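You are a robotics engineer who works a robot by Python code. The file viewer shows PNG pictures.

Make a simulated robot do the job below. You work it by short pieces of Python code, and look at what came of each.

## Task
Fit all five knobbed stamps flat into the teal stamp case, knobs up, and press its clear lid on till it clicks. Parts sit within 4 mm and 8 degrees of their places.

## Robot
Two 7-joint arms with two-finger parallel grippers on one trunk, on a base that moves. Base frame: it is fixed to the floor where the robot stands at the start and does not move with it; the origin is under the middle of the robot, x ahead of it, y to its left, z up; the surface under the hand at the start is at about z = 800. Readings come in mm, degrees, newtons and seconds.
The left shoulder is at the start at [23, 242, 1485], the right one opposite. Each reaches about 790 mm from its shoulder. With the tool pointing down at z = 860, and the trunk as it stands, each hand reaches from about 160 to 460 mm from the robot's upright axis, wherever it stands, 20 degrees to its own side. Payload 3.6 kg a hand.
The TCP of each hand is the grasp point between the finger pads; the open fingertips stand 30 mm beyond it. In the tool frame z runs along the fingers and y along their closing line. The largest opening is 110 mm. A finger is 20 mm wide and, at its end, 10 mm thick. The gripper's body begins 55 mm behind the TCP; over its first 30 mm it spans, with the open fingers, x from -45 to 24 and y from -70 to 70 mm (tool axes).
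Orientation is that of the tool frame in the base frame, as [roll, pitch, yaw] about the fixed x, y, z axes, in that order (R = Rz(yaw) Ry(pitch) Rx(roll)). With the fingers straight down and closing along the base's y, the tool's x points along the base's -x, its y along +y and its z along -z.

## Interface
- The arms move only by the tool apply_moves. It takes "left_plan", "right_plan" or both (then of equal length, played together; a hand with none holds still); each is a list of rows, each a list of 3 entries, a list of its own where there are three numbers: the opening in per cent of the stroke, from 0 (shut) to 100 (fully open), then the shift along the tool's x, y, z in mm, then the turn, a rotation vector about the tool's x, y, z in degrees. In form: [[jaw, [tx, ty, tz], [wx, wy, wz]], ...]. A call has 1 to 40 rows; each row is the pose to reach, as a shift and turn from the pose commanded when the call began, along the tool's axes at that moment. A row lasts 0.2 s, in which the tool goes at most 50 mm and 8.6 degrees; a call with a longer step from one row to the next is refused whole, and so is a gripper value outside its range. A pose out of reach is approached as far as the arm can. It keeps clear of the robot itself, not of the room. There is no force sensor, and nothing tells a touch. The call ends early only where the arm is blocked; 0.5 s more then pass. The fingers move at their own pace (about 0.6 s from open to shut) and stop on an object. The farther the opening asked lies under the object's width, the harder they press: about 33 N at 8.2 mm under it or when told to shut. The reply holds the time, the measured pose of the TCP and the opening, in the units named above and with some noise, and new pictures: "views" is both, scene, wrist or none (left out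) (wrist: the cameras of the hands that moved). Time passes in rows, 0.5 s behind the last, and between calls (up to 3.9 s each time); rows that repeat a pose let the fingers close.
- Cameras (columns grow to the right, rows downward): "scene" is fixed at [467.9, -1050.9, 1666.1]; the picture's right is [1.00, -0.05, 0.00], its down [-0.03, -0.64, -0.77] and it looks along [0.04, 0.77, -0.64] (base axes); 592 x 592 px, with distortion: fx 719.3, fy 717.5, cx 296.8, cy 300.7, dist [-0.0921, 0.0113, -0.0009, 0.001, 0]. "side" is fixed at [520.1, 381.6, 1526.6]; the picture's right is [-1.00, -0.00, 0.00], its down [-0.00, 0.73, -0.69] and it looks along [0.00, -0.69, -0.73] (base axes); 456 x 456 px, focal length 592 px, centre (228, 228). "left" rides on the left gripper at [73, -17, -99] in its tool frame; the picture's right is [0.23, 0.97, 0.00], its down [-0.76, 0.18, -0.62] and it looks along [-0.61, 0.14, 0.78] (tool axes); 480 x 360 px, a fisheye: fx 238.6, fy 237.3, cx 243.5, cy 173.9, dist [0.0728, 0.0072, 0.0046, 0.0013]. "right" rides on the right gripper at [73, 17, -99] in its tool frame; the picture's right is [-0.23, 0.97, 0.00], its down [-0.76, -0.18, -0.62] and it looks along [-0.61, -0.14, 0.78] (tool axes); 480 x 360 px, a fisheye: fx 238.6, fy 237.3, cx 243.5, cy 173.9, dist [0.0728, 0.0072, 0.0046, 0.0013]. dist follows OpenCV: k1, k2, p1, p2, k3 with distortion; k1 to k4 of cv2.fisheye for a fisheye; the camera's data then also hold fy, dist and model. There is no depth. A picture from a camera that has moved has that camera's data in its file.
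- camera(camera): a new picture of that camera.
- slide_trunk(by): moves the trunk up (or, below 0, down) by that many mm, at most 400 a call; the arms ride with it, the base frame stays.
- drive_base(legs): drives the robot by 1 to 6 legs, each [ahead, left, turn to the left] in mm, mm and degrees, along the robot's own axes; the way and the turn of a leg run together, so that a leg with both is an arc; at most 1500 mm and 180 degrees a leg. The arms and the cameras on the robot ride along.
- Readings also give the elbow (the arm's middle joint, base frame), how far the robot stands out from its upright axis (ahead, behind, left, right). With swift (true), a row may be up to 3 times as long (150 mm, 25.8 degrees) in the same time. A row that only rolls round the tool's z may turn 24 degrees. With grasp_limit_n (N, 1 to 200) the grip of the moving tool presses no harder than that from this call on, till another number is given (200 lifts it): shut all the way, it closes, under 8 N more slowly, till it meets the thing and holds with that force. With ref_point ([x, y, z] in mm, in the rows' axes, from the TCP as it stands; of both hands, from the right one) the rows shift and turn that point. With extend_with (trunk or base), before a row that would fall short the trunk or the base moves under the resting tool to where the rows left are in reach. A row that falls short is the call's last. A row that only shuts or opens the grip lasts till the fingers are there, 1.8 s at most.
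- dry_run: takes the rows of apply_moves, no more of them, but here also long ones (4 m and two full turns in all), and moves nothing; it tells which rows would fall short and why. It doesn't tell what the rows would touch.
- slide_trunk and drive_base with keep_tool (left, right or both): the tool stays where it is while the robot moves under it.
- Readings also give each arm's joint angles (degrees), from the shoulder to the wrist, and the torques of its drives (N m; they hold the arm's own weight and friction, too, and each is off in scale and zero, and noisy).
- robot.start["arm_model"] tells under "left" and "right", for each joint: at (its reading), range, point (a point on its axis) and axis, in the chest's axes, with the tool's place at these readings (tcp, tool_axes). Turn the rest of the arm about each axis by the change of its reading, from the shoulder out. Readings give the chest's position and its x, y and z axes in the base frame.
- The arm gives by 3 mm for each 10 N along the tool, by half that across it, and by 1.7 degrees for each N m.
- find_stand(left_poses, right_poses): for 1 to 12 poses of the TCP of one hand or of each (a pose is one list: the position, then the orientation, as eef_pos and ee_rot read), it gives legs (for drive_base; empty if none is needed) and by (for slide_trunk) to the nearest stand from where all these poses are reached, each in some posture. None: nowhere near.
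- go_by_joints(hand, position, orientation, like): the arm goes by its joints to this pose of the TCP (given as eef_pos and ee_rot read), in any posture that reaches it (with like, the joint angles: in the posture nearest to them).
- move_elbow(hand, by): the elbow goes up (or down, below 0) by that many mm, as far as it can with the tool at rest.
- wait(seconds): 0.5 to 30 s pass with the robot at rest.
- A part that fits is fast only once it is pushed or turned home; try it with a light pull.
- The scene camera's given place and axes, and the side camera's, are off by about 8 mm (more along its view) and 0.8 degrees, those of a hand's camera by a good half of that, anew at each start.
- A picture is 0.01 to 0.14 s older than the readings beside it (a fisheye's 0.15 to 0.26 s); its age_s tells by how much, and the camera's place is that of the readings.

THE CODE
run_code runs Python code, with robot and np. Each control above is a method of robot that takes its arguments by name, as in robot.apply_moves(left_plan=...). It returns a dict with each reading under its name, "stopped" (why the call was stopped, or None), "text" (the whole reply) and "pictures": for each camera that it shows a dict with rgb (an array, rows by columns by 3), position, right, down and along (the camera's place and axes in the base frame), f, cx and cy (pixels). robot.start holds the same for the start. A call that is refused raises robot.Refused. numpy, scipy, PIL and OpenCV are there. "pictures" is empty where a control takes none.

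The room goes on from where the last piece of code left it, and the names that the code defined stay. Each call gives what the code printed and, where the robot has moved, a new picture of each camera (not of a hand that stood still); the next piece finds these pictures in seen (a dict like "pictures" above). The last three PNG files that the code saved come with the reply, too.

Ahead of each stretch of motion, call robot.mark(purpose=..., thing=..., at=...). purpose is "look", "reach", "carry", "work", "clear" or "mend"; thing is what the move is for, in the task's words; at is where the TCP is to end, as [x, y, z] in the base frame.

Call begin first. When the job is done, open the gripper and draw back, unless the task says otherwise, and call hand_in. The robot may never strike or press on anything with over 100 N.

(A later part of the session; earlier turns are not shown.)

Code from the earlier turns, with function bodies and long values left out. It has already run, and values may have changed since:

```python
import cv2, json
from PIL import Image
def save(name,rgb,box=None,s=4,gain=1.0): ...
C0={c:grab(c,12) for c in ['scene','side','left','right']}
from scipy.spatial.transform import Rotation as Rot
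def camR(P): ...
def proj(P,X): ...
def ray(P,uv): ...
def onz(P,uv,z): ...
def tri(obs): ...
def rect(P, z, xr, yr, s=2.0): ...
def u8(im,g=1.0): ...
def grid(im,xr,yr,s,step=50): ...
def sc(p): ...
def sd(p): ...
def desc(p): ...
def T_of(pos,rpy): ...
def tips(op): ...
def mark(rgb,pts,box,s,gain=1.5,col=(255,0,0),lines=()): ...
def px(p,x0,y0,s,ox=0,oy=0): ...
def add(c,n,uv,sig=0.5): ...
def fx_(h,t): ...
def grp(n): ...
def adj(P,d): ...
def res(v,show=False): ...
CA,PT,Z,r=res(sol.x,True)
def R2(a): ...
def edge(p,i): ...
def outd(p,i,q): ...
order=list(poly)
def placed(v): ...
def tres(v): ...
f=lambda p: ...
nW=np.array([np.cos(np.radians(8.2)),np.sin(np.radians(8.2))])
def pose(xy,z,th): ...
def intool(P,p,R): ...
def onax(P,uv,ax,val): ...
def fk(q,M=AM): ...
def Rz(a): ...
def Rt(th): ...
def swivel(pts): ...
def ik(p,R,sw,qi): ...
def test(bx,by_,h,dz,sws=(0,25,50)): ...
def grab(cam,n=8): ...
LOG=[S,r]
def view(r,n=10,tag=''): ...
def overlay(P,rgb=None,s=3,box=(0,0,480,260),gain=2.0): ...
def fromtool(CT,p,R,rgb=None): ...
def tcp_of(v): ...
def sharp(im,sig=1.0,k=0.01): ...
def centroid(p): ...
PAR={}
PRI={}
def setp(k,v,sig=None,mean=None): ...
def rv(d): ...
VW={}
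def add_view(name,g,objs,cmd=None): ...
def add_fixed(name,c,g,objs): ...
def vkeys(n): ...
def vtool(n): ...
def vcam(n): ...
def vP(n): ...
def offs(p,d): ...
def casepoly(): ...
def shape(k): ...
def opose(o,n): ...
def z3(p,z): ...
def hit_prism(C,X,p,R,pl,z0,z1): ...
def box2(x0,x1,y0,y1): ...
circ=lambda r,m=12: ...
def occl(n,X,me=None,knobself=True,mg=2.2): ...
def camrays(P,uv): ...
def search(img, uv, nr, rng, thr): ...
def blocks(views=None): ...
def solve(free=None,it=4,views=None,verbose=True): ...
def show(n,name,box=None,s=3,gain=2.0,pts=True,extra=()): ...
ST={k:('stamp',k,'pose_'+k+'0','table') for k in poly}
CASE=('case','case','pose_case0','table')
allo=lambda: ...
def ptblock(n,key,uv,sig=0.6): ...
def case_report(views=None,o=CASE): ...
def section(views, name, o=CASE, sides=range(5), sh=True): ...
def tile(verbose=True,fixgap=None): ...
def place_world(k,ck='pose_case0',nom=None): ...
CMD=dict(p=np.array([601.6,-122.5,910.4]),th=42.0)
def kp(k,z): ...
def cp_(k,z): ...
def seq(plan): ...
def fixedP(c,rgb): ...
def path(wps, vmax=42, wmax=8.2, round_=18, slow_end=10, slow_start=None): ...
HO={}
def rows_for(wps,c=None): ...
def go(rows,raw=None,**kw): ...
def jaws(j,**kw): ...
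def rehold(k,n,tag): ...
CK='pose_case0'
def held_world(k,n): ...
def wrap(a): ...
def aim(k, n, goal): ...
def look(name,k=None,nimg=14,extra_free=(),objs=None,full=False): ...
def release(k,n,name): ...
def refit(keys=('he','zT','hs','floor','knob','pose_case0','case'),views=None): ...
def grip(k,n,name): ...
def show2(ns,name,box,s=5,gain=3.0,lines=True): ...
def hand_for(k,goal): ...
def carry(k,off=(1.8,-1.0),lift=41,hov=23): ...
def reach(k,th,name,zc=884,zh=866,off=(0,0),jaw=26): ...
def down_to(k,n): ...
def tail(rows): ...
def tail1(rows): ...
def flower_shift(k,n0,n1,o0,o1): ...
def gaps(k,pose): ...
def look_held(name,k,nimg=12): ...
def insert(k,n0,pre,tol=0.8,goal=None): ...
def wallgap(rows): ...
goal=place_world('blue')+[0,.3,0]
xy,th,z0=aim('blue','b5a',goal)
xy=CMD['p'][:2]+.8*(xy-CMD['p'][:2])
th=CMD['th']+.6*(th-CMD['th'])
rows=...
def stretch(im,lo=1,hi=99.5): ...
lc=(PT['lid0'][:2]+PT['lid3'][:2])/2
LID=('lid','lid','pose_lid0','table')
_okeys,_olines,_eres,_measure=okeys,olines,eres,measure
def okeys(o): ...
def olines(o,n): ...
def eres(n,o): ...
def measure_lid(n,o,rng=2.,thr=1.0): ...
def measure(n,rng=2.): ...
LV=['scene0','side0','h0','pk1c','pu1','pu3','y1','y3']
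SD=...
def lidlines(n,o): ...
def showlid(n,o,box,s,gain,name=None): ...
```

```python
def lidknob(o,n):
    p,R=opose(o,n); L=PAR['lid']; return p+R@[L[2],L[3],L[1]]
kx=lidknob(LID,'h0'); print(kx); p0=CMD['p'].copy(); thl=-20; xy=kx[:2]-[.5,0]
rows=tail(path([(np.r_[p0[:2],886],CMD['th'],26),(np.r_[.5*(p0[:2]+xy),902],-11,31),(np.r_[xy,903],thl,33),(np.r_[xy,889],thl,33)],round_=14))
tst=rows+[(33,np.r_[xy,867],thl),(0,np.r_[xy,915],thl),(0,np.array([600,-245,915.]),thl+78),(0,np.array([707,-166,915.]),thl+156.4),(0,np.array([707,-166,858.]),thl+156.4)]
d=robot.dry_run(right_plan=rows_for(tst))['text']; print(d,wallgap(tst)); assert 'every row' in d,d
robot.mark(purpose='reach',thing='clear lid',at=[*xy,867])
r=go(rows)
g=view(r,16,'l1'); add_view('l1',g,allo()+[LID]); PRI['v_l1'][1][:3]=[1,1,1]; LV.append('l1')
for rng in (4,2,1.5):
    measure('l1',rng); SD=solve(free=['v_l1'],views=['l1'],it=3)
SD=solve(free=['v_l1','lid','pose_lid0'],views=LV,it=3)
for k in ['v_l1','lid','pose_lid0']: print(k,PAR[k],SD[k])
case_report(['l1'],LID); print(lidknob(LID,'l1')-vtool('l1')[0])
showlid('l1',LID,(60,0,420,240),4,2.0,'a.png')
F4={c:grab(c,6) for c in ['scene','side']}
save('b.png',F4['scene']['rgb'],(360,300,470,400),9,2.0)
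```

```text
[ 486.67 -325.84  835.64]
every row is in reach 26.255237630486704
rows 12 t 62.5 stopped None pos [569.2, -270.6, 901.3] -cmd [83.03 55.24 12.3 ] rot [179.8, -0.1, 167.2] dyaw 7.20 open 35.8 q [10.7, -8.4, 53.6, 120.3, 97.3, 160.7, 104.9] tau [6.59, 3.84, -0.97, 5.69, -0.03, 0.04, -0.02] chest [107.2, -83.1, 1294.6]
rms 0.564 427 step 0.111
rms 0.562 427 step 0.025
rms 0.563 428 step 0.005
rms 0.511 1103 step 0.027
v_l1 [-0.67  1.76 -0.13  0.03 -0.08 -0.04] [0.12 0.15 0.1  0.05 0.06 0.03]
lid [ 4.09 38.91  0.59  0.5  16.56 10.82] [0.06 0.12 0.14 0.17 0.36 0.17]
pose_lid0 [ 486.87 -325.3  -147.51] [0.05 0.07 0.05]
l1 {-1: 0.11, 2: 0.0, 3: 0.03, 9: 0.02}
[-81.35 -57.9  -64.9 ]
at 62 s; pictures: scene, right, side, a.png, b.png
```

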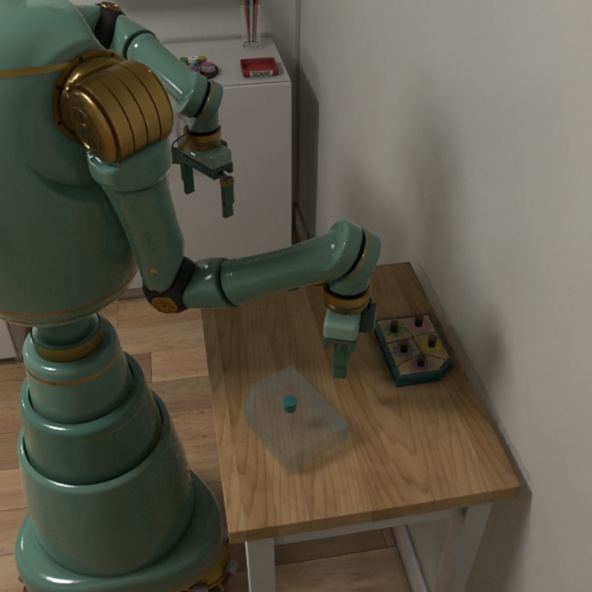

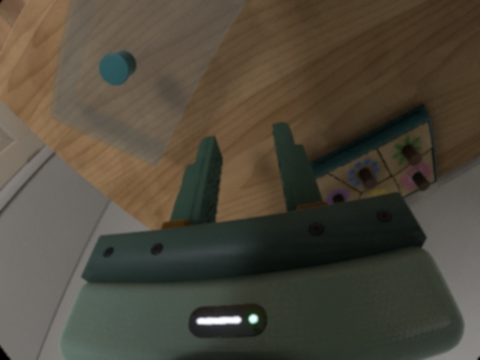

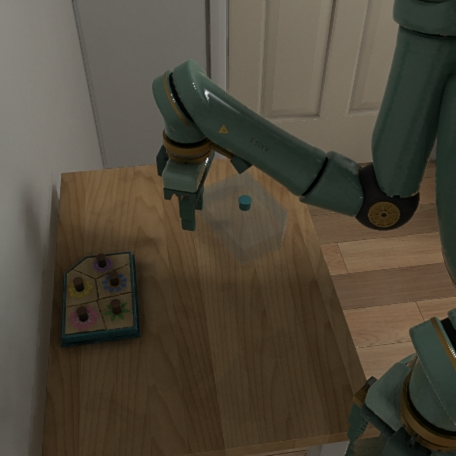

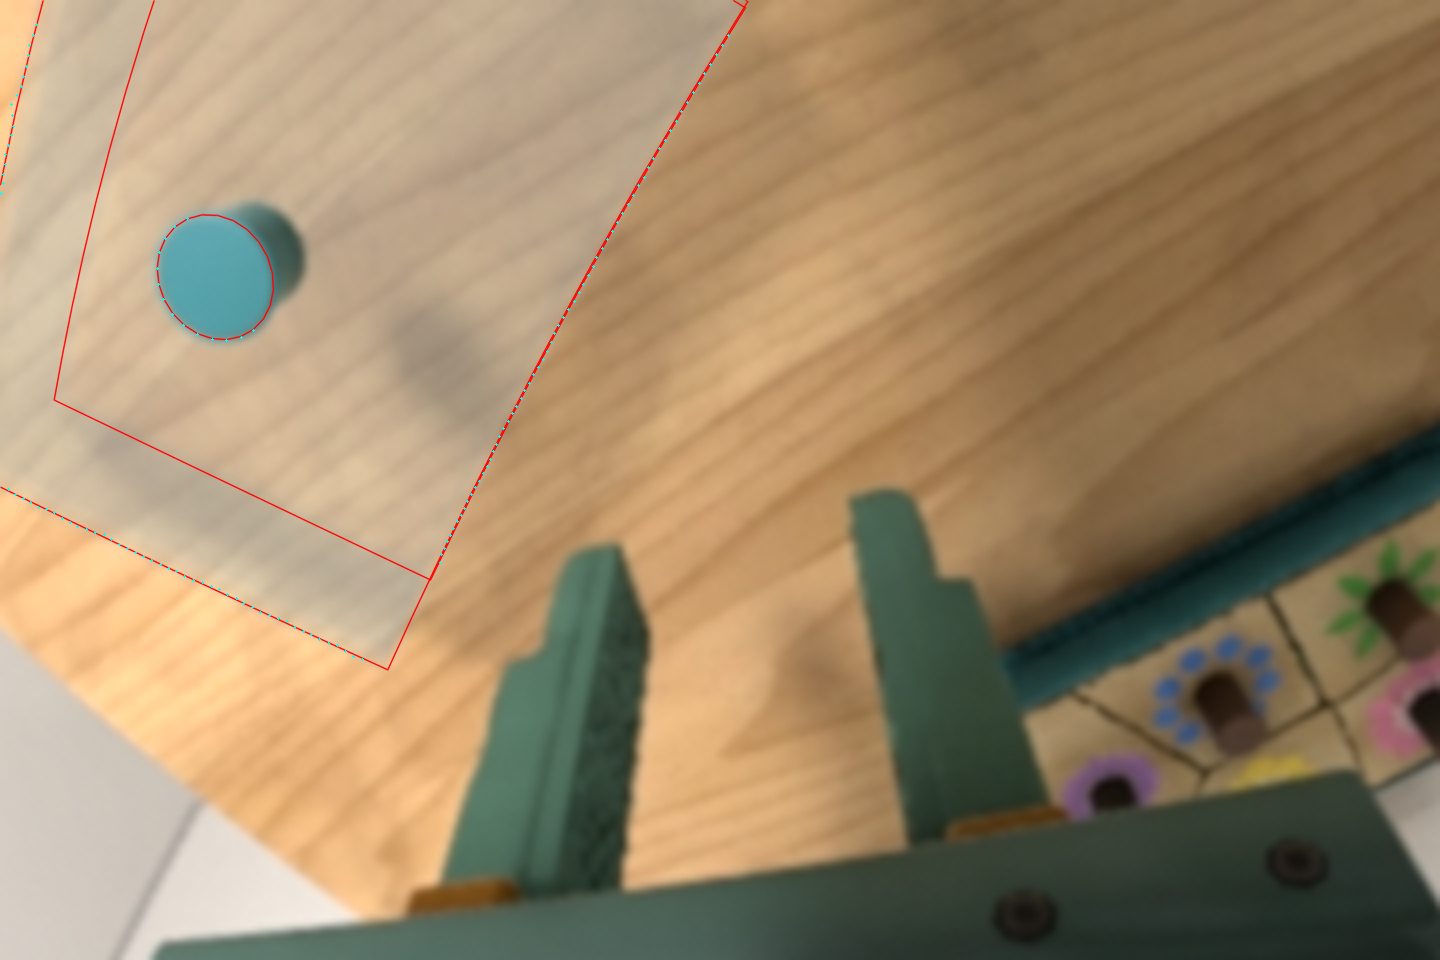

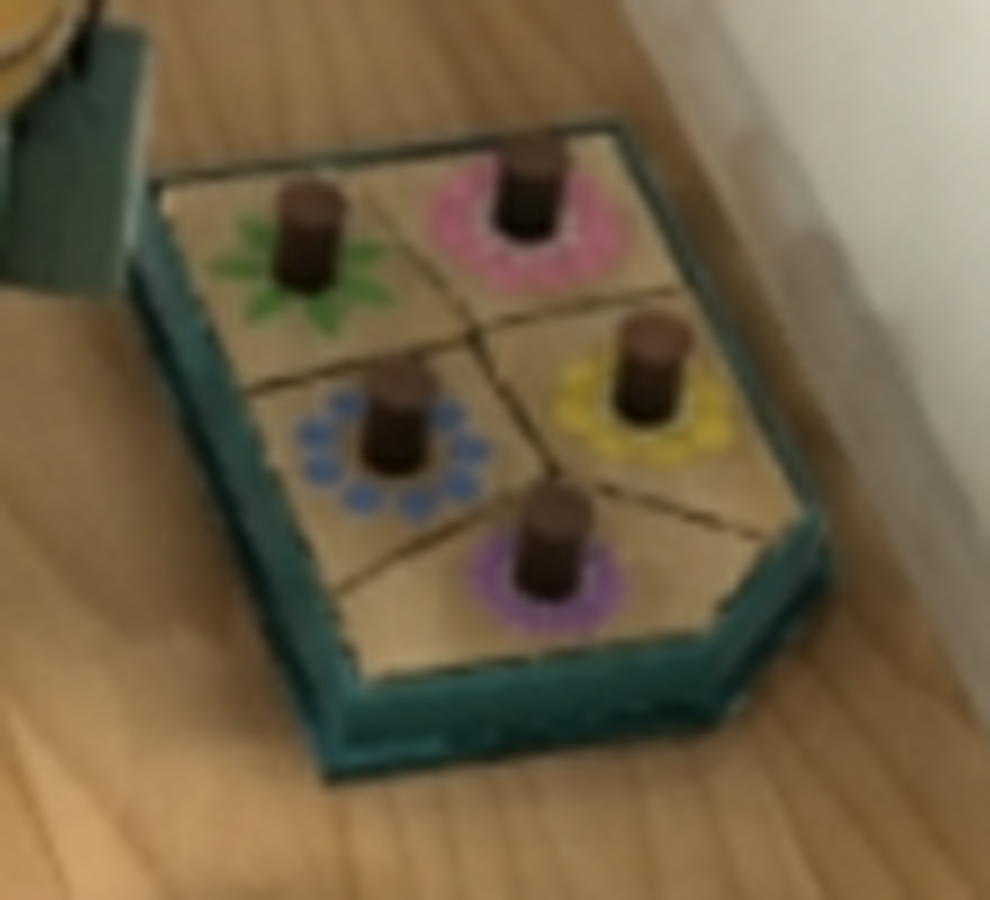

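```python
print(r['text'])
for x in rows: print(x)
Rc=np.array(r['chest axes']).T; c=np.array(r['chest position']); q=np.array(r['right_joint angles'])
a,B,pts=fk(q); print(c+Rc@a,'swivel',swivel(pts),'elbow',c+Rc@pts[3])
for P_,th_ in [((569,-271,901),-13),((530,-298,900),-17),((486.5,-326,900),-20),((486.5,-326,889),-20),((486.5,-326,867),-20),((486.5,-326,912),-20)]:
    for sw in (-15,0,15,25,35,45):
        qq,e=ik(Rc.T@(np.array(P_)-c),Rc.T@Rt(th_),sw,np.array([0,0,45,120,130,135,130.])); print(P_,sw,qq.round(),round(e,1))
```

```text
t: 62.5
left_eef_pos: [339.2, 142.0, 945.3]
left_ee_rot: [-180.0, 0.1, -138.0]
left_opening: 109.8
left_joint angles: [77.2, 15.1, -101.8, 105.1, 98.5, -94.8, 122.2]
left_joint torques: [12.99, -0.73, 4.84, 2.9, -0.05, -0.03, 0.22]
left_elbow: [143.0, 343.4, 1201.4]
right_eef_pos: [569.2, -270.6, 901.3]
right_ee_rot: [179.8, -0.1, 167.2]
right_opening: 35.8
right_joint angles: [10.7, -8.4, 53.6, 120.3, 97.3, 160.7, 104.9]
right_joint torques: [6.59, 3.84, -0.97, 5.69, -0.03, 0.04, -0.02]
right_elbow: [308.9, -197.3, 985.5]
right hand out of reach, approached as far as the arm can: row 6 (row 6: the arm would meet the robot's body; short by 34.0 mm and 3.0 degrees)
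right joints allow a turn about the tool's z of: [0.0, -340.0]
trunk travel left (down, up): [-408.0, 355.0]
robot x, y, heading: [92.6, -105.4, 41.7]
stands out: [418.0, 310.0, 353.0, 505.0]
chest position: [107.2, -83.1, 1294.6]
chest axes: [[0.7423, 0.6666, -0.0683], [-0.6681, 0.7441, 0.0], [0.0508, 0.0456, 0.9977]]
(26.0, array([ 686.34, -183.16,  869.59]), np.float64(-3.219673371099828))
(26.901019056473707, array([ 668.31, -196.02,  888.88]), np.float64(-4.621717882745608))
(28.566703823407742, array([ 634.96, -219.78,  894.21]), np.float64(-7.213632192251656))
(30.232574678150492, array([ 601.62, -243.55,  899.54]), np.float64(-9.805836066544392))
(31.35777847848286, array([ 568.35, -267.26,  902.18]), np.float64(-12.610003153172876))
(31.940916262594133, array([ 539.17, -288.06,  902.47]), np.float64(-15.2341231816736))
(32.41393799640286, array([ 515.49, -304.93,  902.71]), np.float64(-17.36272098381286))
(32.77683297308006, array([ 497.33, -317.88,  902.88]), np.float64(-18.995748378860288))
(32.997446302680196, array([ 486.29, -325.74,  897.76]), np.float64(-19.988508362060884))
(33.0, array([ 486.18, -325.82,  890.05]), np.float64(-19.998621003447305))
(33.0, array([ 486.17, -325.83,  889.13]), np.float64(-19.999827625430914))
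(33.0, array([ 486.17, -325.84,  889.  ]), np.float64(-20.0))
[ 567.77 -268.41  901.47] swivel -16.166436604781126 elbow [ 308.46 -197.06  985.72]
(569, -271, 901) -15 [ 10.  -8.  53. 120.  98. 161. 106.] 0.0
(569, -271, 901) 0 [  1.   1.  44. 120. 109. 164. 118.] 0.0
(569, -271, 901) 15 [ -8.  10.  37. 120. 130. 156. 140.] 0.0
(569, -271, 901) 25 [-12.  17.  32. 120. 145. 148. 156.] 0.0
(569, -271, 901) 35 [-17.  24.  28. 120. 159. 139. 171.] 0.0
(569, -271, 901) 45 [-21.  32.  25. 120. 172. 130. 185.] 0.0
(530, -298, 900) -15 [  7. -12.  60. 126.  99. 160. 104.] 0.0
(530, -298, 900) 0 [ -4.  -5.  50. 126. 110. 163. 116.] 0.0
(530, -298, 900) 15 [-13.   4.  43. 126. 130. 155. 139.] 0.0
(530, -298, 900) 25 [-19.  11.  38. 126. 144. 147. 155.] 0.0
(530, -298, 900) 35 [-24.  18.  35. 126. 158. 138. 171.] 0.0
(530, -298, 900) 45 [-29.  25.  31. 126. 170. 129. 185.] 0.0
(486.5, -326, 900) -15 [  5. -17.  69. 132. 103. 158. 100.] 0.0
(486.5, -326, 900) 0 [ -7. -11.  59. 132. 113. 160. 114.] 0.0
(486.5, -326, 900) 15 [-18.  -3.  50. 132. 132. 153. 136.] 0.0
(486.5, -326, 900) 25 [-24.   2.  45. 132. 145. 145. 151.] 0.0
(486.5, -326, 900) 35 [-30.   9.  41. 132. 157. 137. 167.] 0.0
(486.5, -326, 900) 45 [-36.  16.  38. 132. 169. 128. 181.] 0.0
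(486.5, -326, 889) -15 [  5. -18.  69. 130. 109. 151. 106.] 0.0
(486.5, -326, 889) 0 [ -7. -12.  58. 130. 120. 152. 120.] 0.0
(486.5, -326, 889) 15 [-18.  -4.  50. 130. 136. 147. 140.] 0.0
(486.5, -326, 889) 25 [-24.   2.  45. 130. 148. 141. 154.] 0.0
(486.5, -326, 889) 35 [-30.   8.  40. 130. 159. 133. 169.] 0.0
(486.5, -326, 889) 45 [-36.  15.  37. 130. 170. 125. 182.] 0.0
(486.5, -326, 867) -15 [  4. -19.  69. 127. 118. 141. 115.] 0.0
(486.5, -326, 867) 0 [ -8. -13.  58. 127. 128. 142. 129.] 0.0
(486.5, -326, 867) 15 [-18.  -5.  49. 127. 142. 137. 147.] 0.0
(486.5, -326, 867) 25 [-25.   1.  43. 127. 152. 132. 159.] 0.0
(486.5, -326, 867) 35 [-30.   7.  39. 127. 162. 126. 172.] 0.0
(486.5, -326, 867) 45 [-36.  14.  35. 127. 171. 119. 184.] 0.0
(486.5, -326, 912) -15 [  6. -16.  69. 134.  92. 169.  89.] 0.0
(486.5, -326, 912) 0 [ -6. -10.  59. 134.  99. 175. 100.] 0.0
(486.5, -326, 912) 15 [-17.  -3.  51. 134. 125. 161. 129.] 0.0
(486.5, -326, 912) 25 [-24.   3.  46. 134. 141. 151. 147.] 0.0
(486.5, -326, 912) 35 [-30.  10.  42. 134. 155. 141. 164.] 0.0
(486.5, -326, 912) 45 [-36.  16.  39. 134. 168. 132. 179.] 0.0
at 62 s; pictures: none, as the robot has not moved
```

```python
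thl=-15; Pg=np.r_[kx[:2]-[.5,0],897.]
qg,e=ik(Rc.T@(Pg-c),Rc.T@Rt(thl),20,np.array([-20,0,47,130,140,145,145.])); print(qg,e)
for t in np.linspace(0,1,9):
    a,B,pts=fk(q+(qg-q)*t); a=c+Rc@a; B=Rc@B; print(a.round(),'tip',(a+B@[0,0,30]).round(),'tilt',np.degrees(np.arccos(-B[2,2])).round(1),'elbow',(c+Rc@pts[3]).round())
robot.mark(purpose='reach',thing='clear lid',at=[*Pg[:2],867])
r=robot.go_by_joints(hand='right',position=Pg.tolist(),orientation=[180.,0.,wrap(180+thl)],like=qg.tolist()); LOG.append(r)
print(r['text'])
CMD.update(p=Pg.copy(),th=thl,R=Rt(thl),jaw=32.5)
g=view(r,16,'l2'); add_view('l2',g,allo()+[LID]); PRI['v_l2'][1][:3]=[1.5,1.5,1.5]; LV.append('l2')
for rng in (4,2,1.5):
    measure('l2',rng); SD=solve(free=['v_l2'],views=['l2'],it=3)
SD=solve(free=['v_l1','v_l2','lid','pose_lid0'],views=LV,it=3)
for k in ['v_l2','lid','pose_lid0']: print(k,PAR[k],SD[k])
case_report(['l2'],LID); print(lidknob(LID,'l2')-vtool('l2')[0],vtool('l2')[0]-CMD['p'])
showlid('l2',LID,(60,0,420,240),4,2.0,'a.png')
```

```text
[-21.03  -0.83  47.5  131.7  139.19 147.65 139.7 ] 1.9776518360228483e-10
code53:5: RuntimeWarning: invalid value encountered in arccos
  a,B,pts=fk(q+(qg-q)*t); a=c+Rc@a; B=Rc@B; print(a.round(),'tip',(a+B@[0,0,30]).round(),'tilt',np.degrees(np.arccos(-B[2,2])).round(1),'elbow',(c+Rc@pts[3]).round())
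[ 568. -268.  901.] tip [ 568. -268.  871.] tilt nan elbow [ 308. -197.  986.]
[ 559. -279.  899.] tip [ 559. -279.  869.] tilt nan elbow [ 296. -215.  982.]
[ 550. -289.  897.] tip [ 551. -289.  867.] tilt 0.9 elbow [ 284. -233.  981.]
[ 541. -298.  895.] tip [ 542. -298.  865.] tilt 1.4 elbow [ 271. -251.  980.]
[ 531. -305.  895.] tip [ 532. -306.  865.] tilt 1.6 elbow [ 258. -269.  982.]
[ 521. -312.  895.] tip [ 522. -313.  865.] tilt 1.5 elbow [ 246. -286.  985.]
[ 510. -318.  895.] tip [ 511. -318.  865.] tilt 1.2 elbow [ 234. -304.  989.]
[ 498. -322.  896.] tip [ 499. -323.  866.] tilt 0.5 elbow [ 221. -321.  995.]
[ 486. -326.  897.] tip [ 486. -326.  867.] tilt nan elbow [ 210. -339. 1002.]
t: 64.0
left_eef_pos: [339.4, 142.2, 945.2]
left_ee_rot: [-180.0, 0.0, -138.0]
left_opening: 109.8
left_joint angles: [77.2, 15.1, -101.8, 105.1, 98.5, -94.8, 122.1]
left_joint torques: [12.54, -1.09, 4.96, 2.86, -0.03, -0.05, 0.23]
left_elbow: [144.9, 347.7, 1200.2]
right_eef_pos: [486.3, -326.2, 896.0]
right_ee_rot: [179.9, 0.1, 165.1]
right_opening: 35.8
right_joint angles: [-19.3, -2.7, 48.9, 132.0, 135.8, 149.3, 135.5]
right_joint torques: [0.1, 3.07, 2.07, 5.83, 0.08, -0.02, 0.0]
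right_elbow: [208.8, -326.6, 1001.3]
trunk travel left (down, up): [-408.0, 355.0]
robot x, y, heading: [92.6, -105.4, 41.7]
stands out: [418.0, 310.0, 353.0, 484.0]
chest position: [107.4, -83.0, 1294.8]
chest axes: [[0.7423, 0.6666, -0.0684], [-0.6681, 0.744, 0.0001], [0.051, 0.0456, 0.9977]]
rms 0.486 291 step 0.1
rms 0.465 288 step 0.021
rms 0.459 286 step 0.007
rms 0.5 1389 step 0.029
v_l2 [-0.1   1.05 -0.98 -0.27  0.06 -0.01] [0.1  0.09 0.16 0.05 0.05 0.04]
lid [ 4.14 38.78  0.5   0.25 16.68 10.79] [0.06 0.11 0.11 0.15 0.33 0.15]
pose_lid0 [ 486.87 -325.37 -147.51] [0.04 0.07 0.04]
l2 {-1: -0.29, 0: -0.08, 2: 0.11, 3: -0.62, 4: 0.08, 6: -0.01}
[  0.73  -1.48 -60.24] [-0.32  1.47 -1.26]
at 64 s; pictures: scene, right, side, a.png
```

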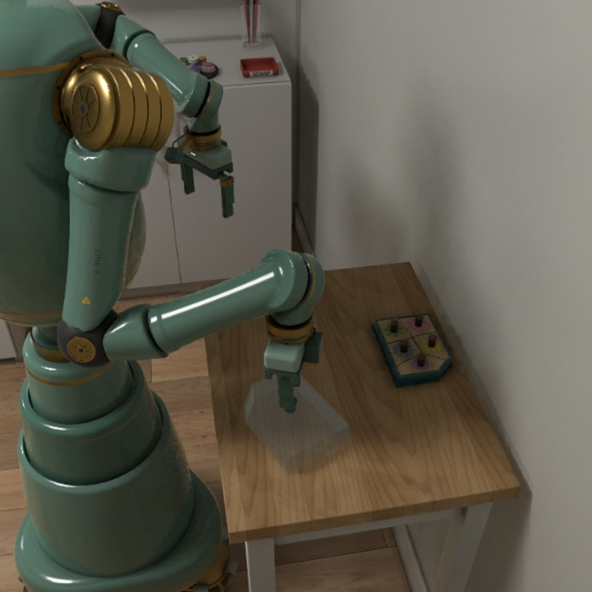

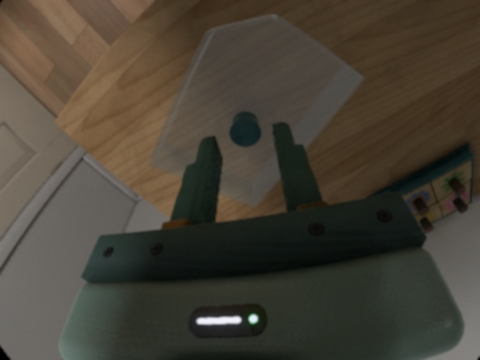

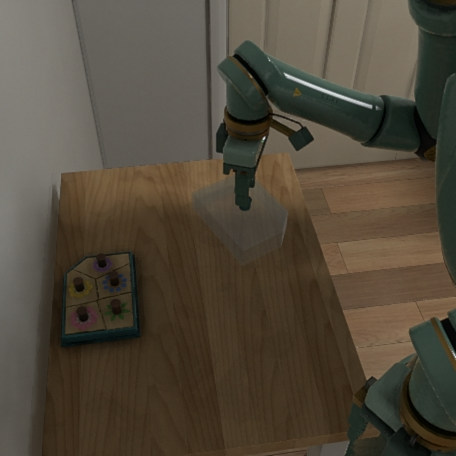

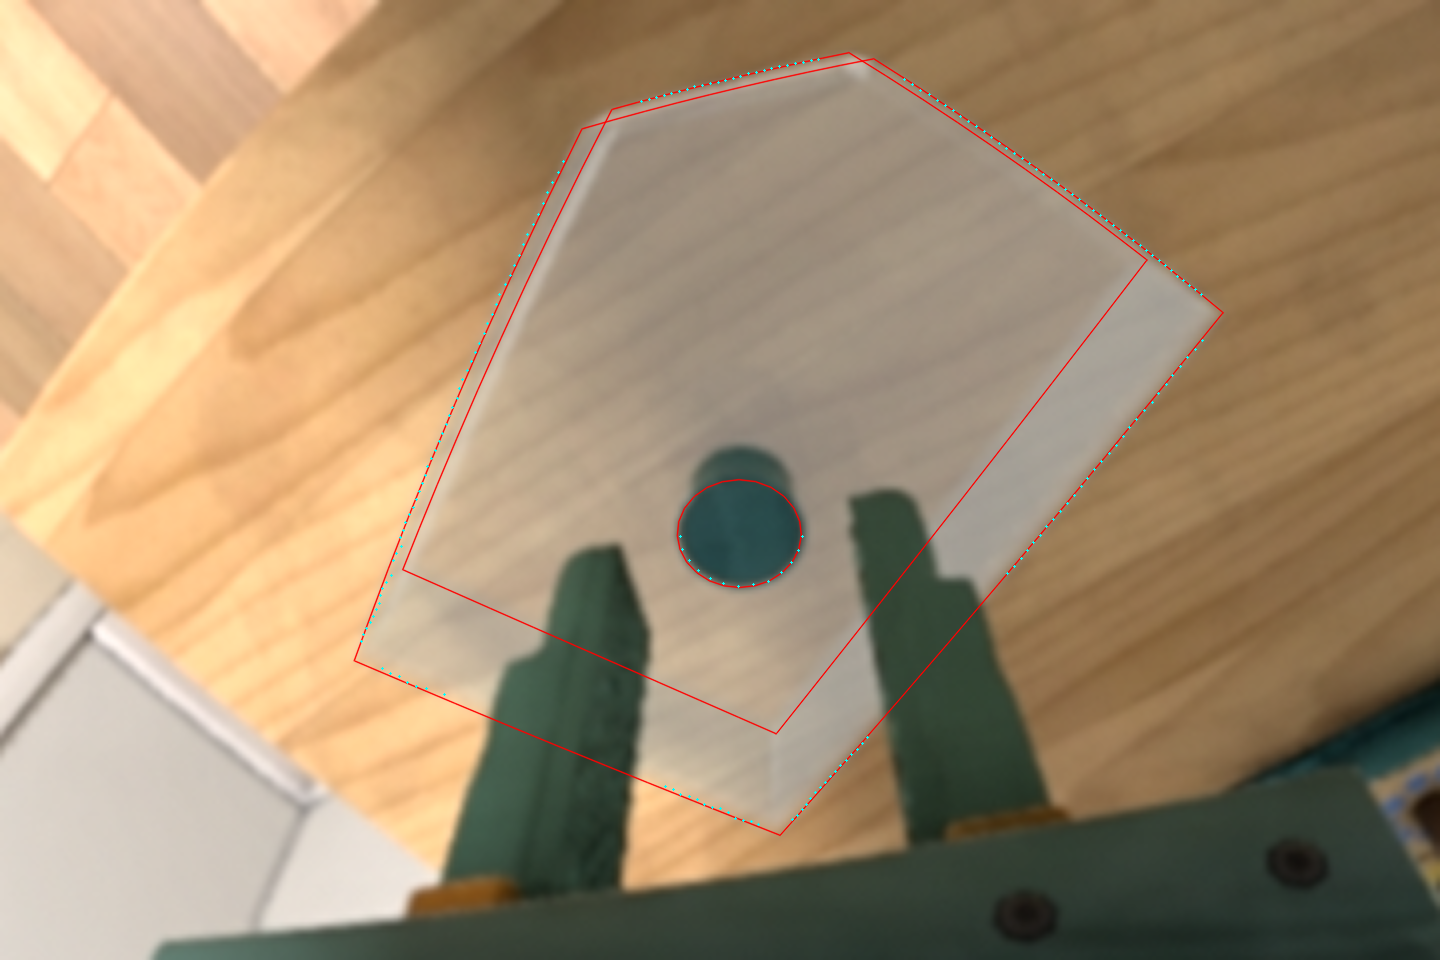

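```python
def go2(rows,**kw):
    r=go(rows,**kw)
    for l in r['text'].split('\n'):
        if 'reach' in l or 'short' in l or 'blocked' in l: print('!!',l)
    return r
rows=tail(path([(CMD['p']+[.6,-1.0,-28.5],thl,32.5)],vmax=14,slow_start=10,slow_end=8))
d=robot.dry_run(right_plan=rows_for(rows))['text']; assert 'every row' in d,d
r=go2(rows)
g=view(r,12,'l3'); add_view('l3',g,allo()+[LID]); PRI['v_l3'][1][:3]=[1,1,1]; LV.append('l3')
for rng in (4,2,1.5):
    measure('l3',rng); SD=solve(free=['v_l3'],views=['l3'],it=3)
p,R=vtool('l3'); t=R.T@(lidknob(LID,'l3')-p); print('knob foot in tool',t,PAR['v_l3'])
assert abs(t[1])<2 and abs(t[0])<3 and 30.5<t[2]<34
r=jaws(0,grasp_limit_n=30)
po,Ro=opose(LID,'l3'); Rr=R@np.diag([-1.,1,-1]); t=Rr.T@(po-p); a=Rot.from_matrix(Rr.T@Ro).as_euler('xyz',degrees=True); print(t,a)
def look_lid(name,h0,sig=(1.5,1.5,1,3,1,1),nimg=16,objs=None):
    global HL
    g=view(LOG[-1],nimg,name); key='held_lid_'+name; setp(key,h0,sig); HL=('lid','lid',key,'hand')
    add_view(name,g,(allo() if objs is None else objs)+[HL]); PRI['v_'+name][1][:3]=[1,1,1.2]
    for rng in (4,2,1.5):
        measure(name,rng); SD=solve(free=['v_'+name,key],views=[name],it=3,verbose=rng<2)
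    for k in ['v_'+name,key]: print(k,PAR[k],'+-',SD[k])
    case_report([name],HL)
look_lid('l4',[t[0],t[1],t[2],a[2],a[0],a[1]]); HL0=HL
showlid('l4',HL,(60,0,420,240),4,2.0,'a.png')
```

```text
rows 5 t 65.2 stopped None pos [487.2, -327.1, 868.9] -cmd [ 0.43 -0.26  0.4 ] rot [179.9, 0.0, 165.1] dyaw 0.10 open 35.7 q [-18.3, -5.4, 49.1, 127.4, 141.3, 138.3, 140.5] tau [0.28, 3.03, 2.13, 5.85, -0.06, -0.11, -0.03] chest [107.3, -83.0, 1294.7]
rms 0.532 217 step 0.149
rms 0.481 216 step 0.008
rms 0.479 216 step 0.001
knob foot in tool [-0.8  -1.13 32.98] [-0.55  2.04 -0.89 -0.1  -0.13 -0.07]
rows 1 t 65.7 stopped None pos [487.3, -327.1, 869.0] -cmd [ 0.53 -0.26  0.5 ] rot [-180.0, 0.0, 165.1] dyaw 0.10 open 21.4 q [-18.2, -5.4, 49.1, 127.4, 141.2, 138.4, 140.5] tau [-0.16, 2.75, 1.66, 6.07, 0.09, 0.03, 0.01] chest [107.3, -83.0, 1294.7]
[  0.85  -0.57 -71.76] [  -0.13   -0.09 -132.58]
rms 0.336 220 step 0.0
v_l4 [ 0.08  0.02 -0.42 -0.    0.   -0.  ] +- [0.88 1.   0.66 0.07 0.07 0.07]
held_lid_l4 [   0.49    0.23  -71.8  -132.3     0.51    0.31] +- [0.07 0.06 0.1  0.07 0.11 0.14]
l4 {-1: -0.8, 0: -0.01, 2: -0.01, 3: -0.01, 4: 0.04, 6: 0.04}
at 66 s; pictures: scene, right, side, a.png
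```

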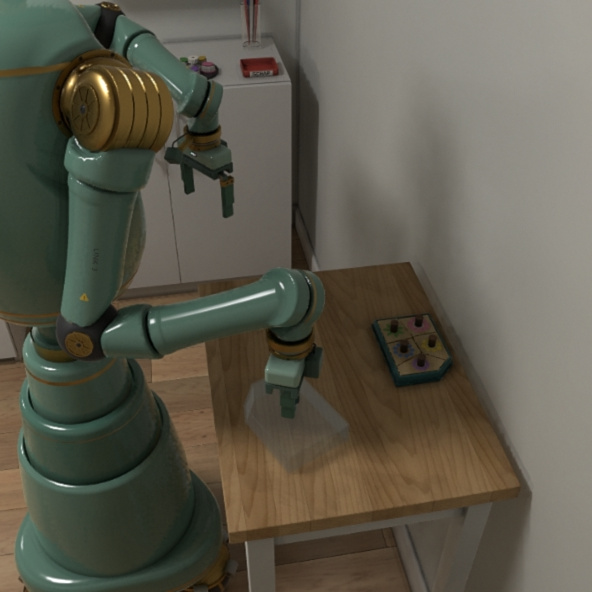

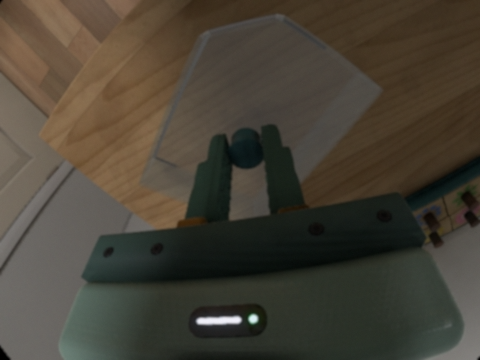

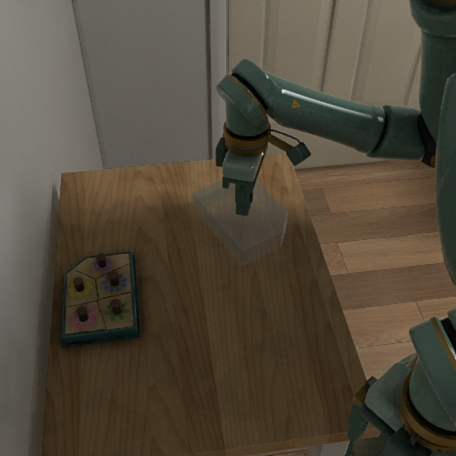

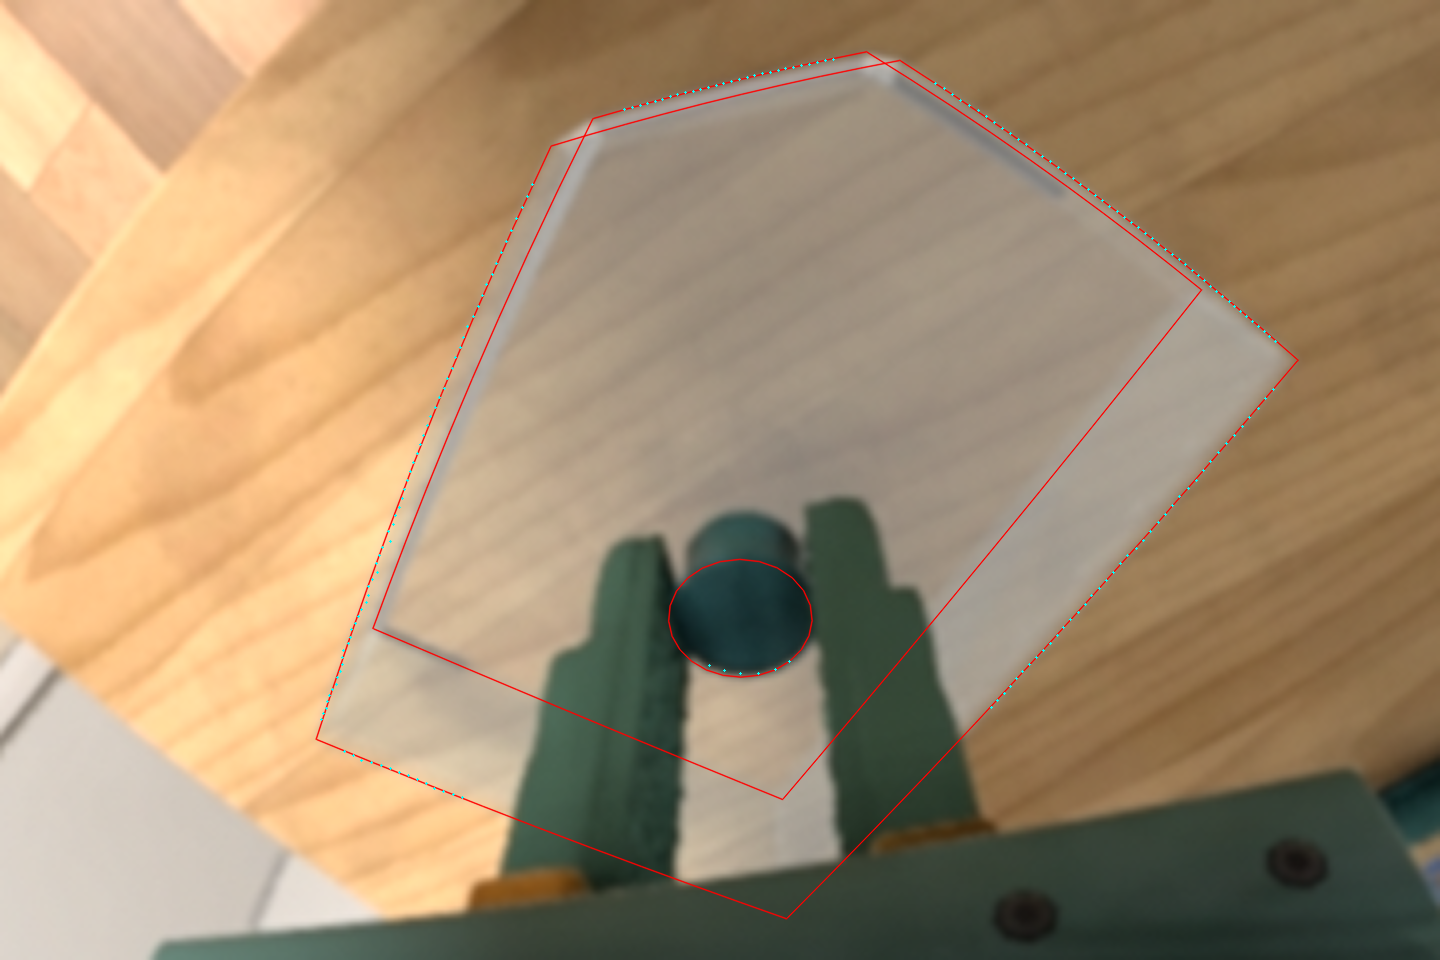

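```python
HO['lid']=HL; cg=PAR[CK].copy(); h=PAR[HL[2]]; th1=CMD['th']+((cg[2]-h[3]-CMD['th'])%360); xy=cg[:2]-R2(th1)@h[:2]-[2.0,-1.0]; p0=CMD['p'].copy(); print(th1,xy)
lerp=lambda f,z:(np.r_[p0[:2]+f*(xy-p0[:2]),p0[2]+z],CMD['th']+f*(th1-CMD['th']),0)
rows=tail(path([lerp(0,24),lerp(.22,46),lerp(1,46),lerp(1,28)],round_=11,wmax=7.5,vmax=36))
print(len(rows),'wall gap',wallgap(rows))
lp=offs(casepoly(),4.2)
for _,p,th in rows:
    Lw=lp@R2(th+h[3]).T+p[:2]; cw=offs(casepoly(),4.7)@R2(cg[2]).T+cg[:2]
    ov=cv2.intersectConvexConvex(Lw.astype(np.float32),cw.astype(np.float32))[0]>0
    print(p.round(),round(th),'bottom %.0f'%(p[2]-p0[2]),'over case' if ov else '','wall %.0f'%(767-(Lw@nW).max()))
d=robot.dry_run(right_plan=rows_for(rows))['text']; assert 'every row' in d,d
robot.mark(purpose='carry',thing='clear lid',at=[*xy,p0[2]+8])
r=go2(rows)
look_lid('l5',PAR[HL0[2]].copy(),objs=[CASE])
case_report(['l5'])
def both(n,name,gain=2.2,box=(60,0,420,240)):
    P=vP(n); p,R=opose(CASE,n); A,B=olines(CASE,n)
    im=showlid(n,HL,box,4,gain)
    for i in list(range(5))+list(range(10,15)):
        L=proj(P,np.linspace(A[i],B[i],10)@R.T+p); L=((L-box[:2]+.5)*4-.5)
        cv2.polylines(im,[np.round(L*16).astype(np.int32)],False,(255,255,0),1,cv2.LINE_AA,4)
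    if CASE in VW[n]['M']:
        for q in VW[n]['M'][CASE]['uv']: cv2.circle(im,tuple(np.round((q-box[:2]+.5)*4-.5).astype(int).tolist()),1,(255,0,255),-1)
    Image.fromarray(im).save(name)
both('l5','a.png'); save('b.png',sharp(VW['l5']['rgb'],1,.01),(60,0,420,240),4,2.2)
```

```text
141.19514473670722 [ 706.31 -165.43]
27 wall gap 20.48648211666989
[ 487. -326.  889.] -15 bottom 20  wall 249
[ 496. -320.  897.] -8 bottom 28  wall 234
[ 507. -312.  902.] -1 bottom 33  wall 219
[ 517. -305.  906.] 6 bottom 38  wall 205
[ 527. -297.  911.] 14 bottom 42  wall 193
[ 537. -290.  914.] 21 bottom 46  wall 182
[ 547. -282.  914.] 28 bottom 46  wall 173
[ 557. -275.  914.] 35 bottom 46  wall 166
[ 567. -268.  914.] 42 bottom 46  wall 159
[ 578. -260.  914.] 50 bottom 46  wall 154
[ 588. -253.  914.] 57 bottom 46 over case wall 138
[ 598. -245.  914.] 64 bottom 46 over case wall 122
[ 608. -238.  914.] 71 bottom 46 over case wall 107
[ 618. -230.  914.] 78 bottom 46 over case wall 94
[ 628. -223.  914.] 86 bottom 46 over case wall 82
[ 638. -215.  914.] 93 bottom 46 over case wall 72
[ 649. -208.  914.] 100 bottom 46 over case wall 63
[ 659. -200.  914.] 107 bottom 46 over case wall 55
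[ 669. -193.  914.] 115 bottom 46 over case wall 49
[ 679. -186.  914.] 122 bottom 46 over case wall 44
[ 689. -178.  914.] 129 bottom 46 over case wall 41
[ 697. -172.  914.] 135 bottom 46 over case wall 39
[ 703. -168.  914.] 139 bottom 46 over case wall 38
[ 706. -165.  905.] 141 bottom 37 over case wall 36
[ 706. -165.  898.] 141 bottom 29 over case wall 36
[ 706. -165.  897.] 141 bottom 28 over case wall 36
[ 706. -165.  896.] 141 bottom 28 over case wall 36
rows 27 t 71.8 stopped None pos [705.7, -165.2, 895.8] -cmd [-0.61  0.23 -0.7 ] rot [179.9, 0.0, -39.1] dyaw -0.30 open 21.4 q [19.4, 22.6, 16.2, 86.4, 144.6, 137.9, 11.4] tau [10.83, 7.6, 2.5, 6.36, 0.0, 0.05, 0.01] chest [108.1, -84.8, 1293.4]
rms 0.449 307 step 0.005
v_l5 [ 2.02  1.3  -2.37 -0.03 -0.01 -0.04] +- [0.21 0.17 0.31 0.07 0.07 0.07]
held_lid_l5 [  -0.9    -0.48  -70.66 -132.54   -0.26    1.92] +- [0.08 0.06 0.1  0.06 0.1  0.16]
l5 {-1: -1.47, 0: -0.04, 2: -0.02, 3: -0.0, 4: 0.08, 6: 0.18}
l5 {3: 0.56, 4: -0.28, 5: 0.49, 11: -0.73}
at 72 s; pictures: scene, right, side, a.png, b.png
```

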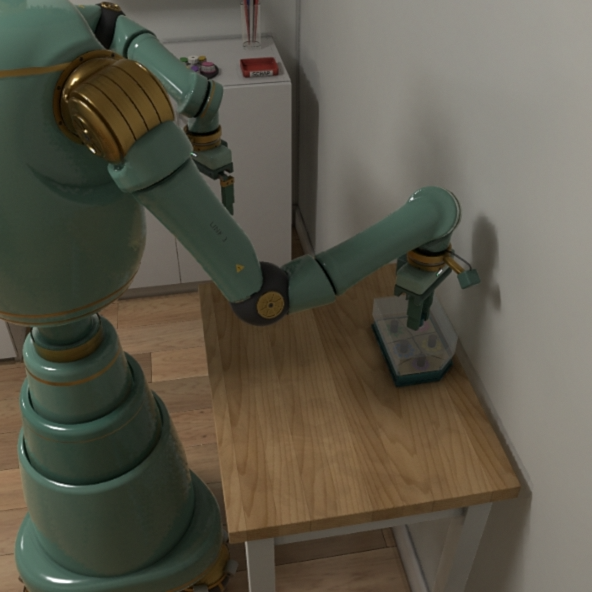

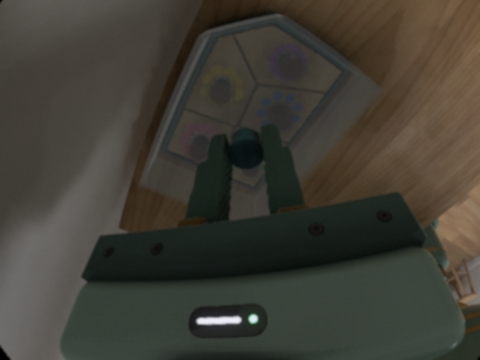

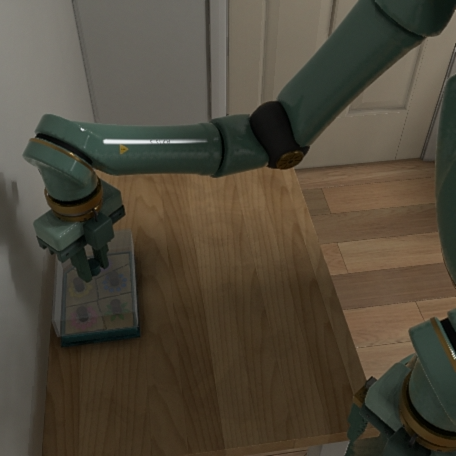

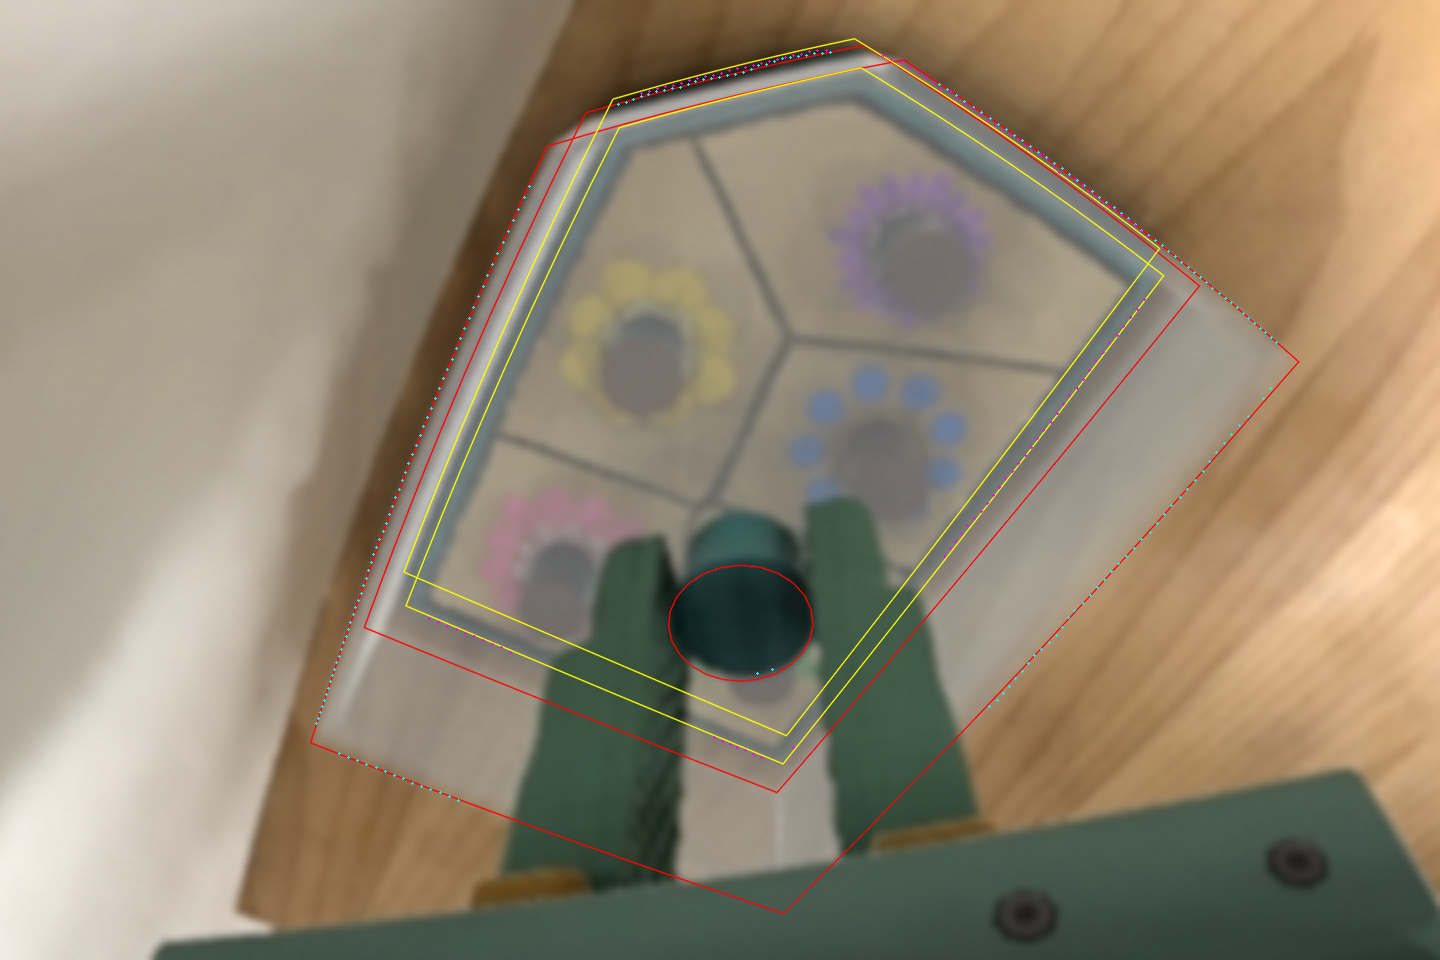

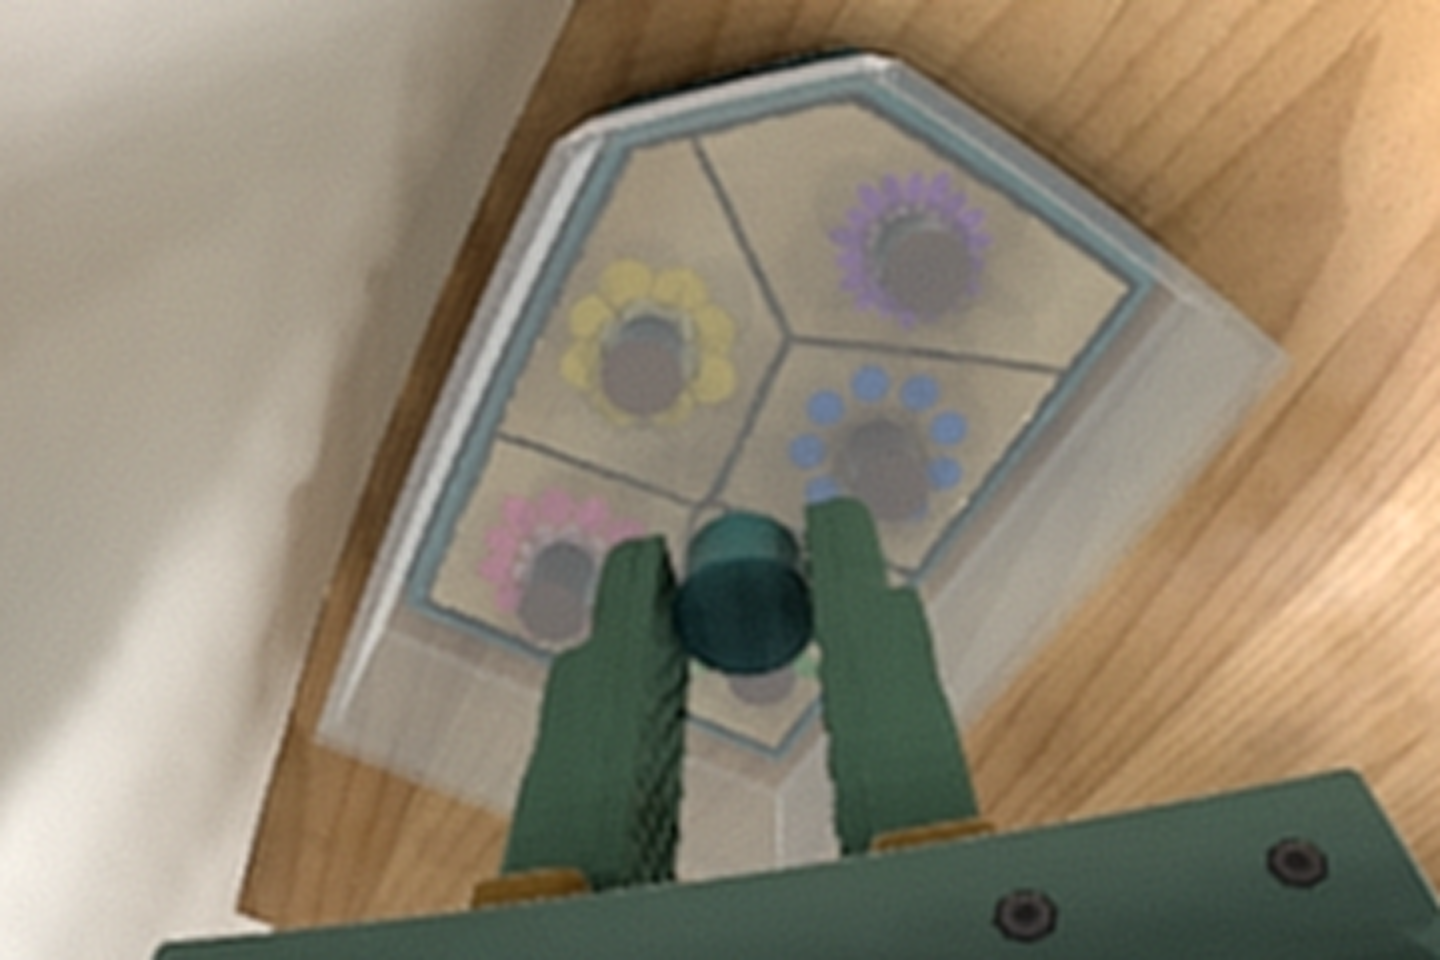

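```python
def fit_through(n):
    w=VW[n]; w['objs']=list(ST.values())+[HL]; w['skip']=[HL]; PAR['v_'+n][:]=0
    for rng in (4,2.5,1.5):
        measure(n,rng); SD=solve(free=['v_'+n],views=[n],it=3,verbose=rng<2)
    print(PAR['v_'+n],SD['v_'+n])
def lid_err(n):
    p,R=opose(HL,n); e=Rot.from_matrix(R).as_euler('xyz',degrees=True); cg=PAR[CK]
    print('lid err',p[:2]-cg[:2],'ang %.2f'%wrap(e[2]-cg[2]),'tilt',e[:2],'bottom %.1f'%(p[2]-PAR['zT'][0]),'tcp-cmd',vtool(n)[0]-CMD['p'])
    return p,e
PAR[HL[2]][:]=PAR[HL0[2]]
fit_through('l5'); lid_err('l5')
both('l5','a.png')
F5={c:grab(c,8) for c in ['scene','side']}
def fixed_overlay(F,n,name):
    ims=[]
    for c,box,s in [('scene',(360,280,470,400),7),('side',(40,220,160,360),6)]:
        P=fixedP(c,F[c]['rgb']); p,R=opose(HL,n); A,B=olines(HL,n)
        ims.append(np.vstack([mark(P['rgb'],proj(P,A@R.T+p),box,s,2.3)]))
    Image.fromarray(np.hstack(ims)).save(name)
fixed_overlay(F5,'l5','b.png')
Image.fromarray(np.vstack([np.hstack([mark(sharp(VW[n]['rgb'],1,.01),[],b,8,2.4) for b in [(340,60,400,120),(125,150,185,210),(215,115,275,175)]]) for n in ['l4','l5']])).save('c.png')
```

```text
rms 0.628 349 step 0.003
[ 3.13 -0.96  0.86  0.   -0.01 -0.04] [0.11 0.11 0.15 0.06 0.07 0.05]
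lid err [ 1.22 -0.43] ang -0.33 tilt [-0.7  0.2] bottom 28.8 tcp-cmd [ 3.23 -1.28  0.8 ]
at 72 s; pictures: a.png, b.png, c.png
```

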